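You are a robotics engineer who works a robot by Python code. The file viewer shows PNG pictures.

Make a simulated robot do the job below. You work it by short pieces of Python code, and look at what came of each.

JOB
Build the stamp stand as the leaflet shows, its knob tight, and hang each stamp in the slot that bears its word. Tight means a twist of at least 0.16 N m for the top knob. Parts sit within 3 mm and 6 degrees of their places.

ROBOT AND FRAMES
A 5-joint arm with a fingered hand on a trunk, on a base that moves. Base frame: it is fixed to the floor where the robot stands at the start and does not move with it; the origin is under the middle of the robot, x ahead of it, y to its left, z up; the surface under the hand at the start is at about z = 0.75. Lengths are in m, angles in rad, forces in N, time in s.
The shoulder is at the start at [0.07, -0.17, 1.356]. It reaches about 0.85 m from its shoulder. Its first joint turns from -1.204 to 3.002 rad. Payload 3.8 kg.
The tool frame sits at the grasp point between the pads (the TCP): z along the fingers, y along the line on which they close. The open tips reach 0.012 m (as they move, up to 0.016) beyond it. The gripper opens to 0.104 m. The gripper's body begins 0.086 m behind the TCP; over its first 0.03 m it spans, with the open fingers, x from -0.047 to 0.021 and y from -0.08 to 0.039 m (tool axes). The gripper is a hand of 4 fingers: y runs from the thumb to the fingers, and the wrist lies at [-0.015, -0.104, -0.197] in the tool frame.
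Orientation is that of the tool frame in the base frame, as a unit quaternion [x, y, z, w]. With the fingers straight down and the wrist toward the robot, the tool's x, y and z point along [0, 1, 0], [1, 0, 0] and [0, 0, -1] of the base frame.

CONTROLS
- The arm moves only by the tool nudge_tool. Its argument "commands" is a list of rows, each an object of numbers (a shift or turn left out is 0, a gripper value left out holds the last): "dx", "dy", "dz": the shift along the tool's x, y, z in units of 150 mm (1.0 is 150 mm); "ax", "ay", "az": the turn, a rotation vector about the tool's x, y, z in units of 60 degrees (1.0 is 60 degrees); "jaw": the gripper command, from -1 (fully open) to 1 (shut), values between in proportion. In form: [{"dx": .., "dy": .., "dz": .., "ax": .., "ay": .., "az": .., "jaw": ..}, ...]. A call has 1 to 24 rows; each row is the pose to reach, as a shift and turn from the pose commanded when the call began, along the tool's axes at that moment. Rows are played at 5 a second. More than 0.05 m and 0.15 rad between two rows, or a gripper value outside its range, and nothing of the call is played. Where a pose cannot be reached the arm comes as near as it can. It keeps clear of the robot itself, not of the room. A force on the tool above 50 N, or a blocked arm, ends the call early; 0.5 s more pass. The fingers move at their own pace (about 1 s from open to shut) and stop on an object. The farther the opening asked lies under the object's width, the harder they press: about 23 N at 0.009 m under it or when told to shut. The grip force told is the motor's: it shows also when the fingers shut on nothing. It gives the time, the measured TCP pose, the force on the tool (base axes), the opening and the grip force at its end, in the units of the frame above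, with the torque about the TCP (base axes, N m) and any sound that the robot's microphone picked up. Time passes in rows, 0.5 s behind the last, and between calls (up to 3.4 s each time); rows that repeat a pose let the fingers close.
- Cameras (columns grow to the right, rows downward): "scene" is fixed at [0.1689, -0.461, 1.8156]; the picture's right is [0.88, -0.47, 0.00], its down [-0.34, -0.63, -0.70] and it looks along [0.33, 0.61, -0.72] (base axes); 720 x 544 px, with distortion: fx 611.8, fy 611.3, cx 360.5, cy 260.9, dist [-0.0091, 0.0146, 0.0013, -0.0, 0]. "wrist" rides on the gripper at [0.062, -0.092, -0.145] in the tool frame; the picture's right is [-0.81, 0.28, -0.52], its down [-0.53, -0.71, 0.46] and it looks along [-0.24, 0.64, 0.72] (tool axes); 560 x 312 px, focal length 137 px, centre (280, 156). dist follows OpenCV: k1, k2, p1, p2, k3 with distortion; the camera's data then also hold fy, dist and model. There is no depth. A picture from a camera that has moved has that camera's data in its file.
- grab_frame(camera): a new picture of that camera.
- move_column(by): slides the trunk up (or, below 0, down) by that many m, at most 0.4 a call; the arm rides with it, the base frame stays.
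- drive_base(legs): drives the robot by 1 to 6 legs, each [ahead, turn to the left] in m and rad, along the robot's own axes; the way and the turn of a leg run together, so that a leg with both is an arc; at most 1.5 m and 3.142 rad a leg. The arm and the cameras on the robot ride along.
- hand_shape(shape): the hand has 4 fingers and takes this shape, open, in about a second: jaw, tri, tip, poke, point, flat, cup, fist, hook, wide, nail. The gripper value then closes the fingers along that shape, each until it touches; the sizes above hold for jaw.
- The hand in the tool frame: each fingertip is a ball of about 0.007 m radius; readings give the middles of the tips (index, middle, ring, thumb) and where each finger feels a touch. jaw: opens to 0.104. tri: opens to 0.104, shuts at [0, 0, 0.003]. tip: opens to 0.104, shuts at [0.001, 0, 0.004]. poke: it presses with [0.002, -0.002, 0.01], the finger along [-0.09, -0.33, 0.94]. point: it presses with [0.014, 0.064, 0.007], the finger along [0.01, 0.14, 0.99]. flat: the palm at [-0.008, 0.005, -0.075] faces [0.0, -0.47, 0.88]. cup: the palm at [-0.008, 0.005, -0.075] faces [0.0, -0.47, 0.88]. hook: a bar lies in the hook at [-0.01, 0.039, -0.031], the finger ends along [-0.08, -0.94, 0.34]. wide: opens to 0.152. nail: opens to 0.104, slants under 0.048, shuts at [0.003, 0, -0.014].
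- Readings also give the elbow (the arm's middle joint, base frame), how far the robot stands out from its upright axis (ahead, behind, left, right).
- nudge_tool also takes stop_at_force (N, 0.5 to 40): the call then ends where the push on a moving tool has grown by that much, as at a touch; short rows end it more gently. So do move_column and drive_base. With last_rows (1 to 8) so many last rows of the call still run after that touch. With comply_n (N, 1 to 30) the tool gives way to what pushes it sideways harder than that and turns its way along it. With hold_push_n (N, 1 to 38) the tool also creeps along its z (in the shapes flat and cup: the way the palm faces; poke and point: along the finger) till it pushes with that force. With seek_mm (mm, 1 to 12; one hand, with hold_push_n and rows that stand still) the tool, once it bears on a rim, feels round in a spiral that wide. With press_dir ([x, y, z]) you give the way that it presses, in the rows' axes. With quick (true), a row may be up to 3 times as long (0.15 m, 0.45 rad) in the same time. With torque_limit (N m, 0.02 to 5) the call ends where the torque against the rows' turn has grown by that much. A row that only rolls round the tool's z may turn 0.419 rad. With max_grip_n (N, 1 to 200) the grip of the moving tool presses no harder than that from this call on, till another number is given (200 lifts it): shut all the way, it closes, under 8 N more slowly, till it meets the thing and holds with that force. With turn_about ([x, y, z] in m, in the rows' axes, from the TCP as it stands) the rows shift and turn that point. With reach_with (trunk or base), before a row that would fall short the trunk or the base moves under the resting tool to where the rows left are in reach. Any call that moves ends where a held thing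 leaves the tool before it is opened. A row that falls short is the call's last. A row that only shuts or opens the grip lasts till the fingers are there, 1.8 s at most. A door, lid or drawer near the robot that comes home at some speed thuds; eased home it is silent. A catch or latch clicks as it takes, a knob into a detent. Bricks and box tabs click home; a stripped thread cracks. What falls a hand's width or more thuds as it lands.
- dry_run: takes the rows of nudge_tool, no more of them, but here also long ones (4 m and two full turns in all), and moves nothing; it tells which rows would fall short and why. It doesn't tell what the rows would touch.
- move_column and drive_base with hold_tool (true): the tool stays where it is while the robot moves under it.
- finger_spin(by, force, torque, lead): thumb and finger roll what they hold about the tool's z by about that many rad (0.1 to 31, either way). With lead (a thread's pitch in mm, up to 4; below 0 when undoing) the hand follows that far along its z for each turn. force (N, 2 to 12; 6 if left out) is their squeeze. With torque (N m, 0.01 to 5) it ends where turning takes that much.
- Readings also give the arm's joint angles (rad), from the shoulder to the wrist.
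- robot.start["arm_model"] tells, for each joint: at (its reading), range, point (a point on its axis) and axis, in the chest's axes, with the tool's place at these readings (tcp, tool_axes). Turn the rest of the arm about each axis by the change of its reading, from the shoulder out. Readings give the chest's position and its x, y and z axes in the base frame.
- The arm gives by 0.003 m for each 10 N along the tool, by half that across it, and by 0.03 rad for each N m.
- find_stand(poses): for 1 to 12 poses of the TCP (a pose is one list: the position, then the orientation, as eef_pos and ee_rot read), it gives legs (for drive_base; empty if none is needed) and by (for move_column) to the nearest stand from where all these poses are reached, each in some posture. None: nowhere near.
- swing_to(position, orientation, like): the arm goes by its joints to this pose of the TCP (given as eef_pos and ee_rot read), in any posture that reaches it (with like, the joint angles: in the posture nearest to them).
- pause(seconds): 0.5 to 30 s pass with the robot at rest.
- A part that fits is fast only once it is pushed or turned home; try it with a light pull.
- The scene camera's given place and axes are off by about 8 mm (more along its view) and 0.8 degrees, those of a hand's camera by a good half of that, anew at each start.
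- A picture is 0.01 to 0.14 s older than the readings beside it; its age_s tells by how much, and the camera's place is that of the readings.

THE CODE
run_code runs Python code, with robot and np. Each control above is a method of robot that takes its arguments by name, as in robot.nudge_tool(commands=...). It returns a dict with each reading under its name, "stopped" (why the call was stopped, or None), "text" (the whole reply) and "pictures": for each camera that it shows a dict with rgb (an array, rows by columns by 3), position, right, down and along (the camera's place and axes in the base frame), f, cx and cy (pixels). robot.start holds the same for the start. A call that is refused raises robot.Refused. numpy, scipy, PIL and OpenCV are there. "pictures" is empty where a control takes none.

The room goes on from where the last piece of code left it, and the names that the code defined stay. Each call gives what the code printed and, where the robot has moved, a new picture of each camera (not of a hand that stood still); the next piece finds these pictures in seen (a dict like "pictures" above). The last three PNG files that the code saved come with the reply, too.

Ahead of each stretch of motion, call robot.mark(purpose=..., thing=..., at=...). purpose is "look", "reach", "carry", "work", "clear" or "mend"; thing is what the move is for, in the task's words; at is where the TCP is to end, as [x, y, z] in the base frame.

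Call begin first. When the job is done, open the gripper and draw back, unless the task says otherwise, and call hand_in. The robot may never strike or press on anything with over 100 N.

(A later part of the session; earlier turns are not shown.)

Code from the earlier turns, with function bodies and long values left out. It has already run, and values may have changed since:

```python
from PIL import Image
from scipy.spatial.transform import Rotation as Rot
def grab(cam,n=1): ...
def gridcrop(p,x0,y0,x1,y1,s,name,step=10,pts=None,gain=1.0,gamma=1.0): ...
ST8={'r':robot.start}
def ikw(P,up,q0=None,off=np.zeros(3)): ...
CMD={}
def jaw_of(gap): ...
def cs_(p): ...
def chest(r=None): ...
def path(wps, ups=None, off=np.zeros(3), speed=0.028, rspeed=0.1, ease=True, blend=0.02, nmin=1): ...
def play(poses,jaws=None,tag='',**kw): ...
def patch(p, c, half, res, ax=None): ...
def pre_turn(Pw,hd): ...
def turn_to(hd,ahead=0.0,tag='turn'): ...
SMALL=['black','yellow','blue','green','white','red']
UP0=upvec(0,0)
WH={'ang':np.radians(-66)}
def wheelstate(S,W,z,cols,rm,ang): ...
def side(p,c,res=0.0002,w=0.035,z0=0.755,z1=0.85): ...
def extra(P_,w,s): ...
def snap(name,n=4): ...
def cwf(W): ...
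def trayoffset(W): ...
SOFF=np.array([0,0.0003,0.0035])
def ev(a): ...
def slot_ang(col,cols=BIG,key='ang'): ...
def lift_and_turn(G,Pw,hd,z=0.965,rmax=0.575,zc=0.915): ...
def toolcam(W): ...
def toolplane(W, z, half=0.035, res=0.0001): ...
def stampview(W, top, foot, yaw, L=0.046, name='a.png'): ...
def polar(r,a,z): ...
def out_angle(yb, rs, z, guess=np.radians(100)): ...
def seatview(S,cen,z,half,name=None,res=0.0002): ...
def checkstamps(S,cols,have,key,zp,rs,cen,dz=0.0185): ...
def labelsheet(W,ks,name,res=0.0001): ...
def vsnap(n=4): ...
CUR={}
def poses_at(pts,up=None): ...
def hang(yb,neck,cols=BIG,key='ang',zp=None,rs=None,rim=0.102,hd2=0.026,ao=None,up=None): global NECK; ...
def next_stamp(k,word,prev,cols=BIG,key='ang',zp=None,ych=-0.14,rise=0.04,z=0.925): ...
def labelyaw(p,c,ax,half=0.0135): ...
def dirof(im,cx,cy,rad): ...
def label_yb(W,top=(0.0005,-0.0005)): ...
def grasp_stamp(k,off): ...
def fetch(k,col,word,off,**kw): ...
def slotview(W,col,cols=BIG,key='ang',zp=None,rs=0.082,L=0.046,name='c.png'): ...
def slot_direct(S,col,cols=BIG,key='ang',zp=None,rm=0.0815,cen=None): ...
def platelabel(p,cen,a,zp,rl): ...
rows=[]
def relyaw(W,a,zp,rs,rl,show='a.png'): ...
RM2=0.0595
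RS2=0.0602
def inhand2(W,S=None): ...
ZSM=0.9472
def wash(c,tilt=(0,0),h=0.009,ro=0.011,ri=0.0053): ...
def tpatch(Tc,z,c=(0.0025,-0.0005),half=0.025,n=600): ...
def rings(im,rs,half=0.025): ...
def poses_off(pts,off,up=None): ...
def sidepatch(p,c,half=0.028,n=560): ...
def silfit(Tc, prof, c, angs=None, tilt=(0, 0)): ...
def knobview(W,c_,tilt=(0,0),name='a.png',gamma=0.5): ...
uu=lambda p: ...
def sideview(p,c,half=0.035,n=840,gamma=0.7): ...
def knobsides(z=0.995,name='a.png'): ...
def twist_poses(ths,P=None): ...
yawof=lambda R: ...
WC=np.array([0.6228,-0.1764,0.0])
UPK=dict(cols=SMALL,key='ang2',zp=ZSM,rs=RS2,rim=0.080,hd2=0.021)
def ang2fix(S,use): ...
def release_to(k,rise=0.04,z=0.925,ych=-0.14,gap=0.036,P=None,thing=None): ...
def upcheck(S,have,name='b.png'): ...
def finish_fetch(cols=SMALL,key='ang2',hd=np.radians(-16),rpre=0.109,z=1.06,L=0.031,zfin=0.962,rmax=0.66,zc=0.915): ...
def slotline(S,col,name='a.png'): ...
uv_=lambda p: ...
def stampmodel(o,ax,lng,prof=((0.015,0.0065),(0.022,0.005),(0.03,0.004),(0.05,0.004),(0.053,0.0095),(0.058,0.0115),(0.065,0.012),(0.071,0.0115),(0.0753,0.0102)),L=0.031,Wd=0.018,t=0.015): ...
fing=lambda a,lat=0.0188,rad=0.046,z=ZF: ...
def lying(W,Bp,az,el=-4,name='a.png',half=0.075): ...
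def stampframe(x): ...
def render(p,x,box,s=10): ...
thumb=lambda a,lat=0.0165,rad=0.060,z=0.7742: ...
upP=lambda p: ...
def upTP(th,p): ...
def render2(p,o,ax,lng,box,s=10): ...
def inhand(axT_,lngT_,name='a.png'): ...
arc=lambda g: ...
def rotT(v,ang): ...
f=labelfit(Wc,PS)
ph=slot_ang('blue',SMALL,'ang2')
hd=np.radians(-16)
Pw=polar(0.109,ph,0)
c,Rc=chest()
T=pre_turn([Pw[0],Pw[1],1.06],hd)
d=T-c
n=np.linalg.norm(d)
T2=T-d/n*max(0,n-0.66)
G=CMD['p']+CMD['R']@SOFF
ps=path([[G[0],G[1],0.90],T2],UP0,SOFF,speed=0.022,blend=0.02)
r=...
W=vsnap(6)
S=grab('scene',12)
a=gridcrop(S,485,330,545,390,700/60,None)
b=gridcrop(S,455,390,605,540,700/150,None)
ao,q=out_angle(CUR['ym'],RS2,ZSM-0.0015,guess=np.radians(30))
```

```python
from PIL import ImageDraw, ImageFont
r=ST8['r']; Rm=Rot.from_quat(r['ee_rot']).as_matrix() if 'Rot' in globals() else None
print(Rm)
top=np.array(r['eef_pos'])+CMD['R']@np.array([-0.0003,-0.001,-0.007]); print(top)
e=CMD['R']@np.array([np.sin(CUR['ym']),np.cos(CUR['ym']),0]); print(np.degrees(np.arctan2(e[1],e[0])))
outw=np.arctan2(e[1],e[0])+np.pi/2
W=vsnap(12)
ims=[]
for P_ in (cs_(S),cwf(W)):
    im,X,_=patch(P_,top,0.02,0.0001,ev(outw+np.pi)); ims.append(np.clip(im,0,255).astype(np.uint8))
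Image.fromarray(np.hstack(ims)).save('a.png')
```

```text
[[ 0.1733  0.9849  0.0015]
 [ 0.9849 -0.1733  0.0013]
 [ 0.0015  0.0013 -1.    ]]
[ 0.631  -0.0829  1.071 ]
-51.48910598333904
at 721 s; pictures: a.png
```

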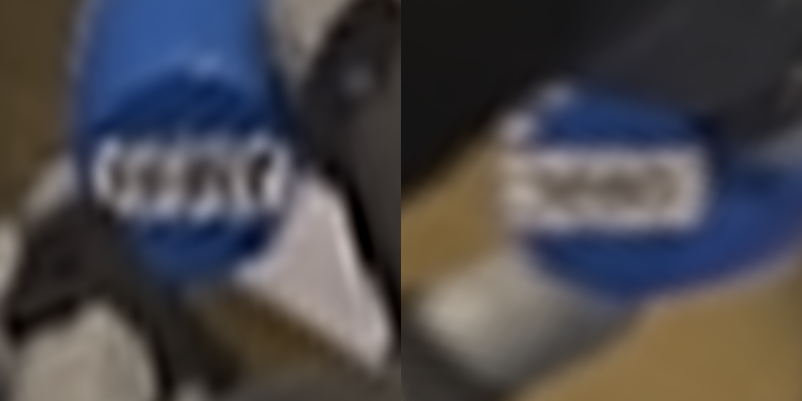

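```python
CUR['col']='blue'; CUR['word']='SENT'; CUR['k']='blueB1'
robot.mark(purpose='carry',thing='SENT stamp',at=[float(x) for x in polar(RS2,np.radians(30.4),0.960)])
ok=hang(CUR['ym'],(-0.0001,-0.0009),**UPK); print(ok)
r=ST8['r']; print(r['text'])
try: slotview(CUR['W2'],'blue',SMALL,'ang2',ZSM,RS2,L=0.031)
except Exception as e: print(e)
```

```text
in 29.6 out 30.4
t 723.2 pos [0.7037, -0.1299, 0.977] up_tool [ 0.003 -0.    -1.   ] yaw -15.0 F [0.0, 0.1, -0.5] T [-0.01, -0.02, 0.02] gap 0.0214 grip 9.5 stopped None
  >> ['touch: [[0.0003, 0.0118, 0.0044], -, -, [0.0004, -0.0105, 0.0016]]']
t 726.5 pos [0.6764, -0.145, 0.9599] up_tool [-0.002  0.003 -1.   ] yaw -17.8 F [0.7, -0.7, 0.9] T [-0.01, 0.01, -0.01] gap 0.0212 grip 9.4 stopped None
  >> ['touch: [[-0.0002, 0.013, 0.0029], -, -, [-0.0008, -0.0105, 0.0024]]']
r 0.0605 a 30.4 z 0.9292
  centre [ 0.6209 -0.1777  0.9472] ang 270.22 n 6 rms 0.0014
slot now 30.2
True
clock: 726.5
eef_pos: [0.6764, -0.145, 0.9599]
ee_rot: [0.808, 0.589, 0.0, 0.002]
ft_force: [0.7, -0.7, 0.9]
wrist_torque: [-0.01, 0.01, -0.01]
finger_gap: 0.0212
finger_force: 9.4
shape: tip
fingertips: [[0.0013, 0.0168, 0.0041], [-0.0096, -0.0021, -0.0588], [-0.025, -0.0036, -0.0661], [0.0005, -0.017, 0.0022]]
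touch: [[-0.0002, 0.013, 0.0029], -, -, [-0.0008, -0.0105, 0.0024]]
joint angles: [0.852, 0.021, 0.0, 1.264, 0.0, -1.466, 0.021]
elbow: [0.326, -0.0551, 1.0375]
joints allow a turn about the tool's z of: [0.0, 0.0]
trunk travel left (down, up): [-0.689, 0.251]
robot x, y, heading: [0.0404, 0.2112, -0.281]
stands out: [0.751, 0.272, 0.309, 0.309]
chest position: [0.0429, 0.2111, 1.2362]
chest axes: [[0.9609, -0.277, 0.0001], [0.277, 0.9609, 0.0], [-0.0001, 0.0, 1.0]]
at 726 s; pictures: scene, wrist, b.png, c.png
```

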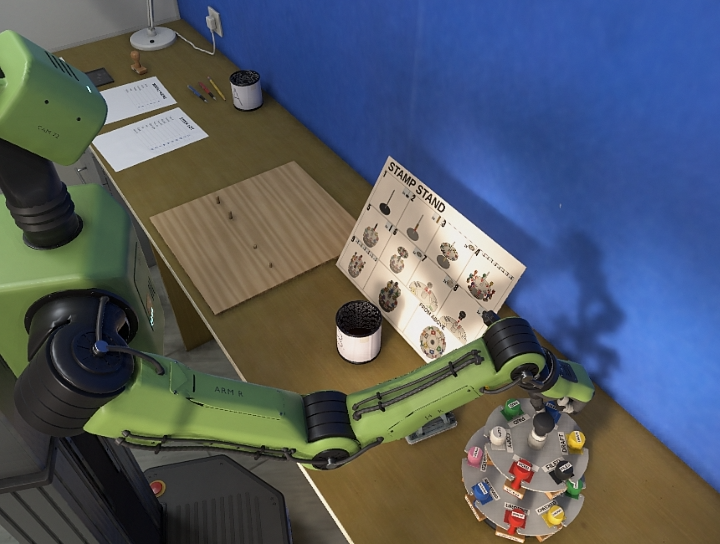

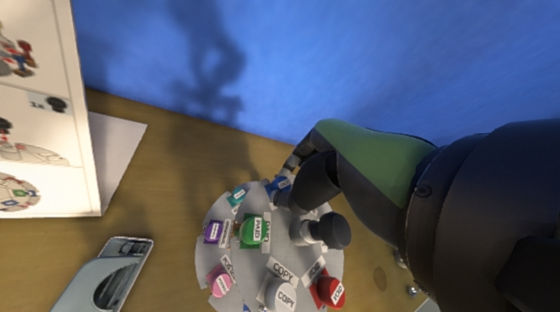

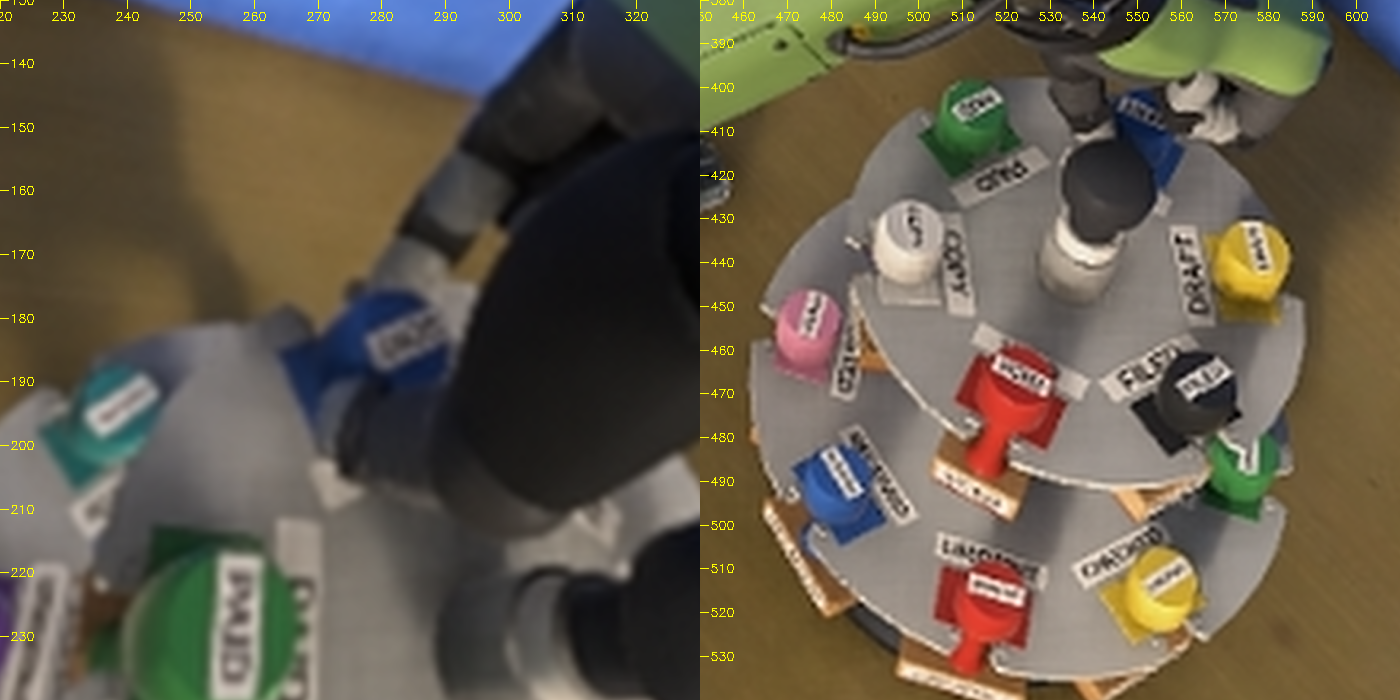

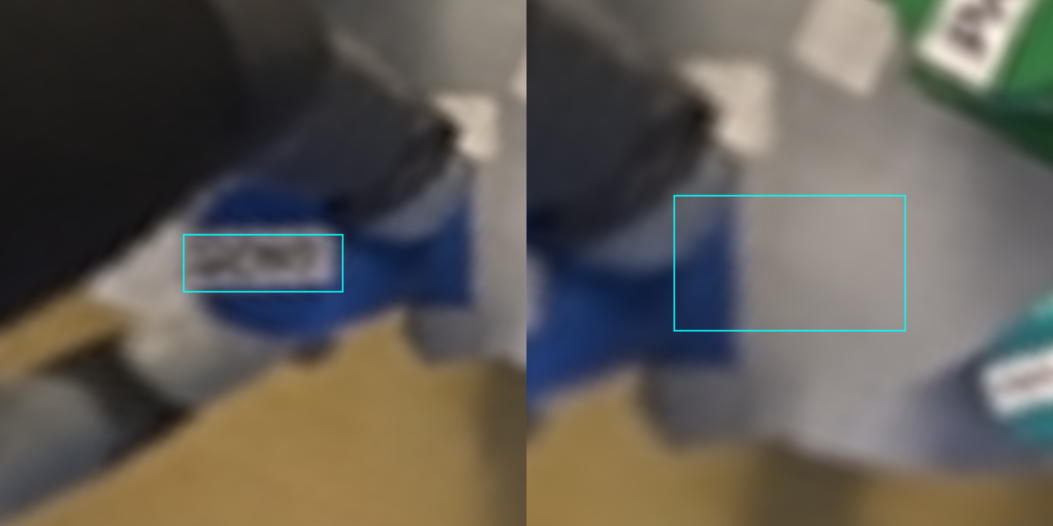

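```python
here=(CMD['p'].copy(),CMD['R'].copy())
Tend=np.array([0.545,-0.02,1.035])
print(ikw(Tend,UP0,None,np.zeros(3)))
up=path([CMD['p']+[0,0,0.075],Tend],UP0,speed=0.022,blend=0.015)
rows=[here]*3+up
jaws=[jaw_of(0.034) if p[2]<1.022 else -1.0 for p,_ in rows]
print(len(rows),[round(float(p[2]),3) for p,_ in rows],np.round(jaws,2))
robot.mark(purpose='clear',thing='SENT stamp',at=[float(x) for x in Tend])
r=play(rows,jaws,'release')
print(r['text'])
S=grab('scene',10); W=vsnap(6); CUR.update(Send=S,Wend=W)
f=wheelstate(S,None,ZSM,SMALL,RM2,WH['ang2'])
if f: WH['ang2']=f[0][1]
upcheck(S,SMALL)
```

```text
(array([ 0.6646, -0.1742,  2.0264, -2.0071, -0.2282]), np.False_, np.float64(0.10884852754874628))
Traceback (most recent call last):
  File "code183", line 4, in <module>
    up=path([CMD['p']+[0,0,0.075],Tend],UP0,speed=0.022,blend=0.015)
  File "code16", line 31, in path
    if not ok: raise RuntimeError('no IK at %s q %s'%(y,q))
               ^^^^^^^^^^^^^^^^^^^^^^^^^^^^^^^^^^^^^^^^^^^^
RuntimeError: no IK at [ 0.5635 -0.0378  1.035   0.      0.     -0.25  ] q [ 0.6986 -0.1373  1.9451 -2.0071 -0.175 ]
at 726 s; pictures: none, as the robot has not moved
```

```python
for T_ in ([0.60,0.0,1.035],[0.58,0.02,1.01],[0.56,0.02,0.99],[0.53,0.0,0.97],[0.6,-0.03,1.035],[0.61,-0.06,1.035],[0.55,0.01,0.98]):
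    q,ok,s=ikw(np.array(T_),UP0,None,np.zeros(3)); print(T_,ok,np.round(q,3),'dist to rod %.3f'%np.hypot(*(np.array(T_[:2])-WC[:2])))
```

```text
[0.6, 0.0, 1.035] True [ 0.752 -0.225  1.792 -1.93  -0.275] dist to rod 0.178
[0.58, 0.02, 1.01] True [ 0.654 -0.268  1.872 -1.929 -0.357] dist to rod 0.201
[0.56, 0.02, 0.99] True [ 0.57  -0.268  1.948 -1.924 -0.379] dist to rod 0.206
[0.53, 0.0, 0.97] True [ 0.47  -0.218  2.062 -1.922 -0.326] dist to rod 0.199
[0.6, -0.03, 1.035] True [ 0.76  -0.163  1.789 -1.92  -0.196] dist to rod 0.148
[0.61, -0.06, 1.035] True [ 0.788 -0.104  1.732 -1.88  -0.121] dist to rod 0.117
[0.55, 0.01, 0.98] True [ 0.53  -0.244  1.987 -1.914 -0.354] dist to rod 0.200
at 726 s; pictures: none, as the robot has not moved
```

```python
here=(CMD['p'].copy(),CMD['R'].copy())
Tend=np.array([0.58,0.02,1.012])
up=path([CMD['p']+[0,0,0.08],Tend],UP0,speed=0.022,blend=0.015)
rows=[here]*3+up
k0=next(i for i,(p,_) in enumerate(rows) if p[2]>1.024)
jaws=[jaw_of(0.034) if i<=k0 else -1.0 for i in range(len(rows))]
print(len(rows),[np.round(p,3).tolist() for p,_ in rows],np.round(jaws,2))
robot.mark(purpose='clear',thing='SENT stamp',at=[float(x) for x in Tend])
r=play(rows,jaws,'release')
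print(r['text'])
S=grab('scene',10); W=vsnap(6); CUR.update(Send=S,Wend=W)
f=wheelstate(S,None,ZSM,SMALL,RM2,WH['ang2'])
if f: WH['ang2']=f[0][1]
upcheck(S,SMALL)
```

```text
17 [[0.676, -0.146, 0.96], [0.676, -0.146, 0.96], [0.676, -0.146, 0.96], [0.676, -0.146, 0.972], [0.676, -0.146, 0.992], [0.676, -0.146, 1.013], [0.675, -0.145, 1.033], [0.666, -0.129, 1.037], [0.656, -0.112, 1.034], [0.646, -0.094, 1.031], [0.636, -0.076, 1.028], [0.625, -0.059, 1.025], [0.615, -0.041, 1.022], [0.605, -0.023, 1.019], [0.595, -0.006, 1.016], [0.585, 0.012, 1.013], [0.58, 0.02, 1.012]] [ 0.35  0.35  0.35  0.35  0.35  0.35  0.35 -1.   -1.   -1.   -1.   -1.   -1.   -1.   -1.   -1.   -1.  ]
t 731.1 pos [0.5799, 0.0196, 1.0111] up_tool [ 0.  0. -1.] yaw 9.8 F [0.6, 0.1, -0.6] T [0.01, 0.04, 0.0] gap 0.097 grip 0.1 stopped None
clock: 731.1
eef_pos: [0.5799, 0.0196, 1.0111]
ee_rot: [0.644, 0.765, 0.0, 0.0]
ft_force: [0.6, 0.1, -0.6]
wrist_torque: [0.01, 0.04, 0.0]
finger_gap: 0.097
finger_force: 0.1
shape: tip
fingertips: [[-0.0001, 0.0579, 0.0018], [-0.0084, -0.0041, -0.0473], [-0.0248, -0.0077, -0.0559], [0.0, -0.0592, 0.0031]]
joint angles: [0.656, -0.267, 0.0, 1.871, 0.0, -1.929, -0.354]
elbow: [0.3006, 0.0538, 0.9963]
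joints allow a turn about the tool's z of: [0.0, 0.0]
trunk travel left (down, up): [-0.689, 0.251]
robot x, y, heading: [0.0404, 0.2112, -0.281]
stands out: [0.633, 0.272, 0.309, 0.309]
chest position: [0.0431, 0.2111, 1.2362]
chest axes: [[0.9609, -0.277, 0.0], [0.277, 0.9609, 0.0], [0.0, 0.0, 1.0]]
  centre [ 0.6217 -0.1779  0.9472] ang 270.15 n 6 rms 0.0016
at 734 s; pictures: scene, wrist, b.png
```

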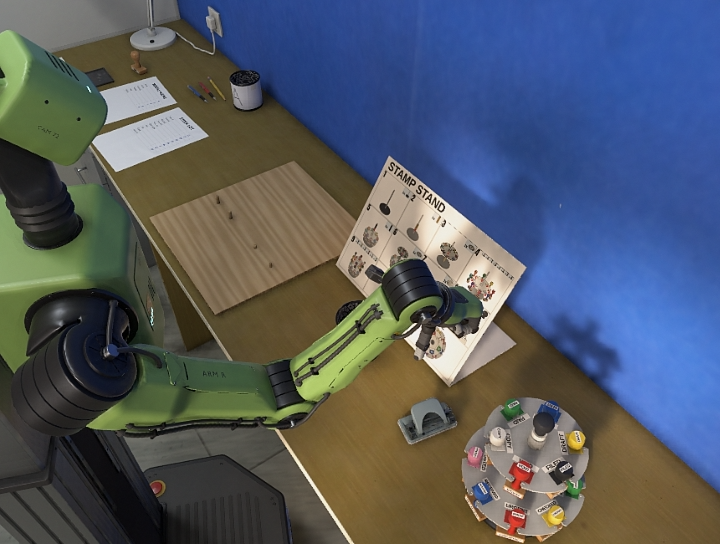

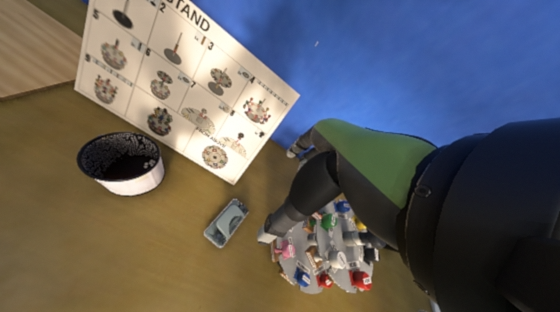

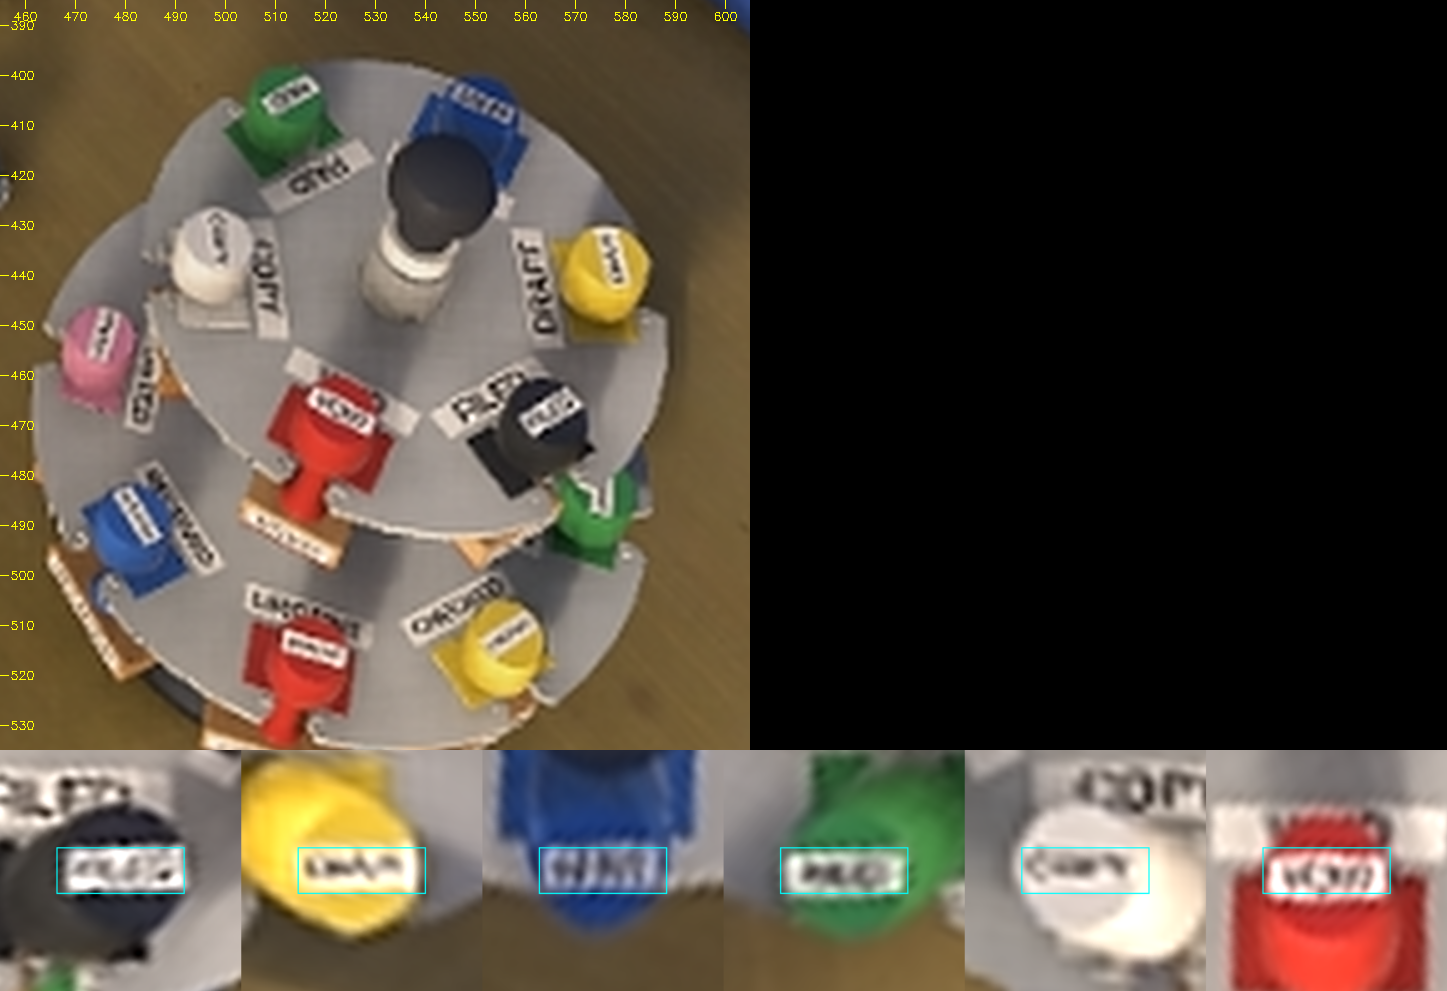

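```python
S0=np.array(robot.start['pictures']['scene']['rgb']).astype(np.float32)
S1=np.array(S['rgb']).astype(np.float32)
Image.fromarray(np.clip(np.hstack([S0,S1]),0,255).astype(np.uint8)).save('a.png')
Image.fromarray(np.hstack([gridcrop(W,260,185,390,305,700/120,None),gridcrop(CUR['W2'],185,165,355,312,700/147,None)[:700]])).save('b.png')
```

```text
at 734 s; pictures: a.png, b.png
```

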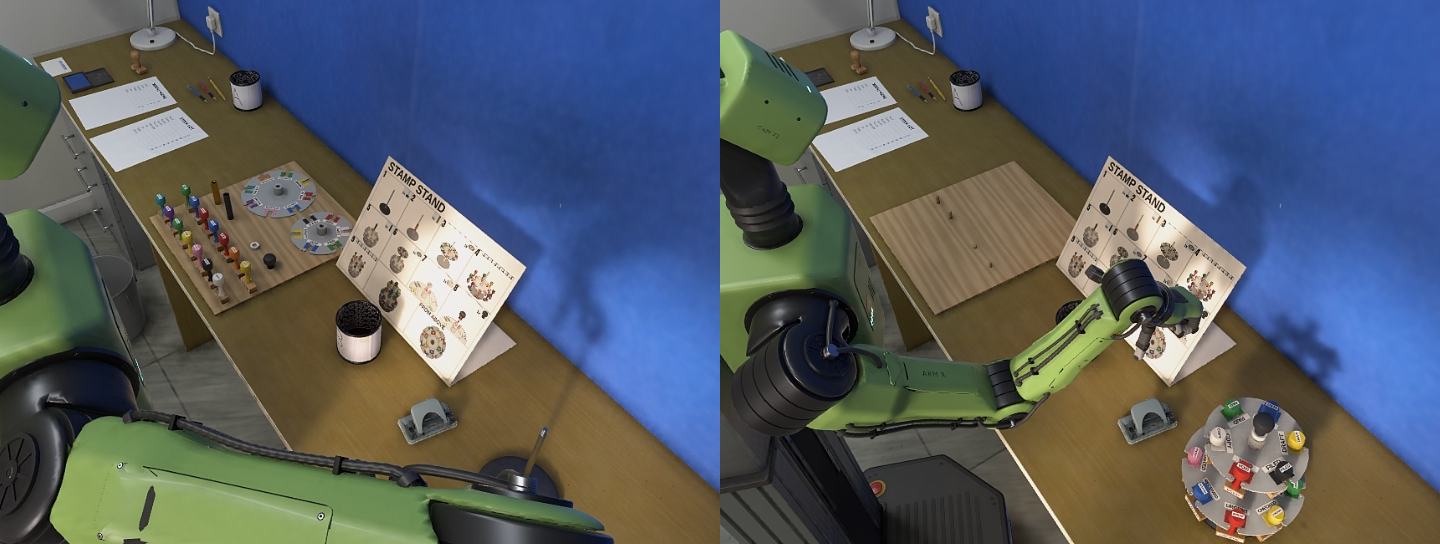

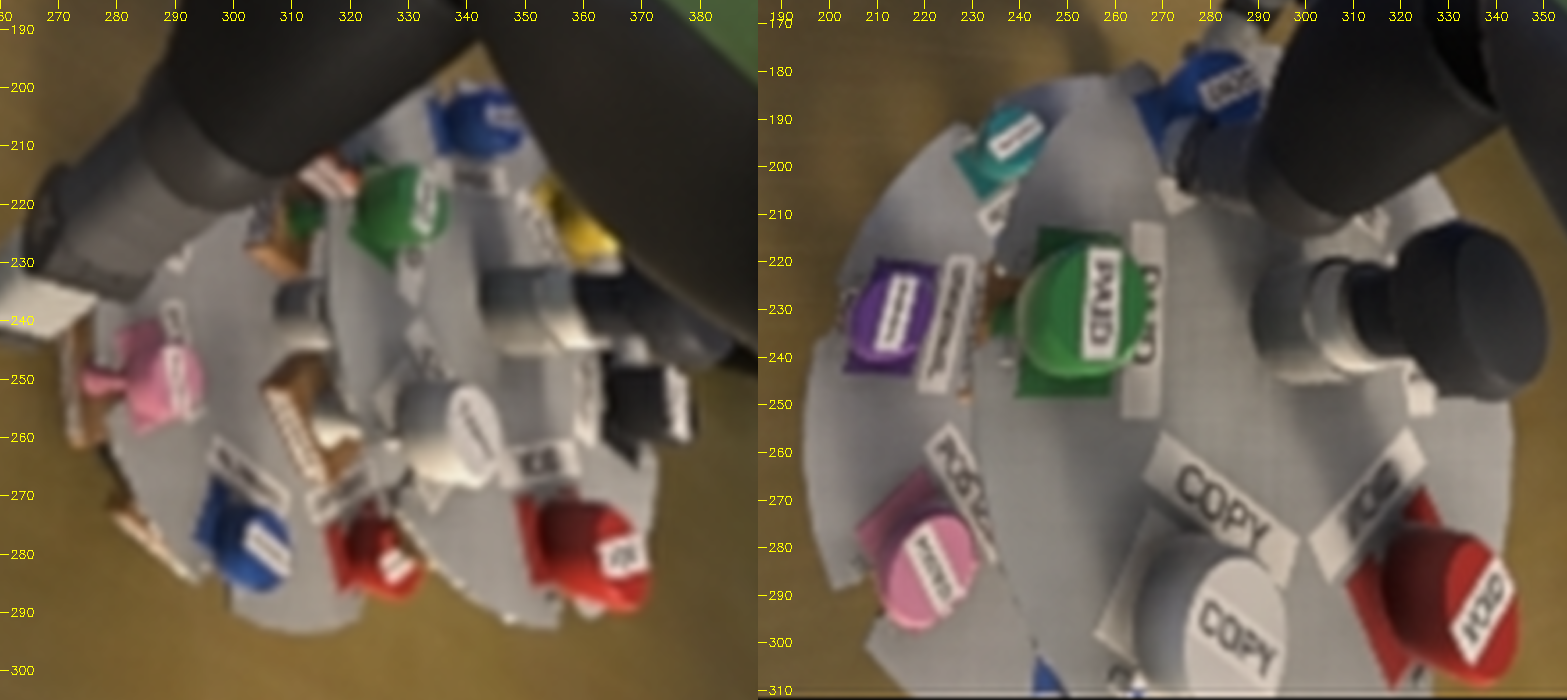

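Request:
hand_in()

```text
Handed in.
```

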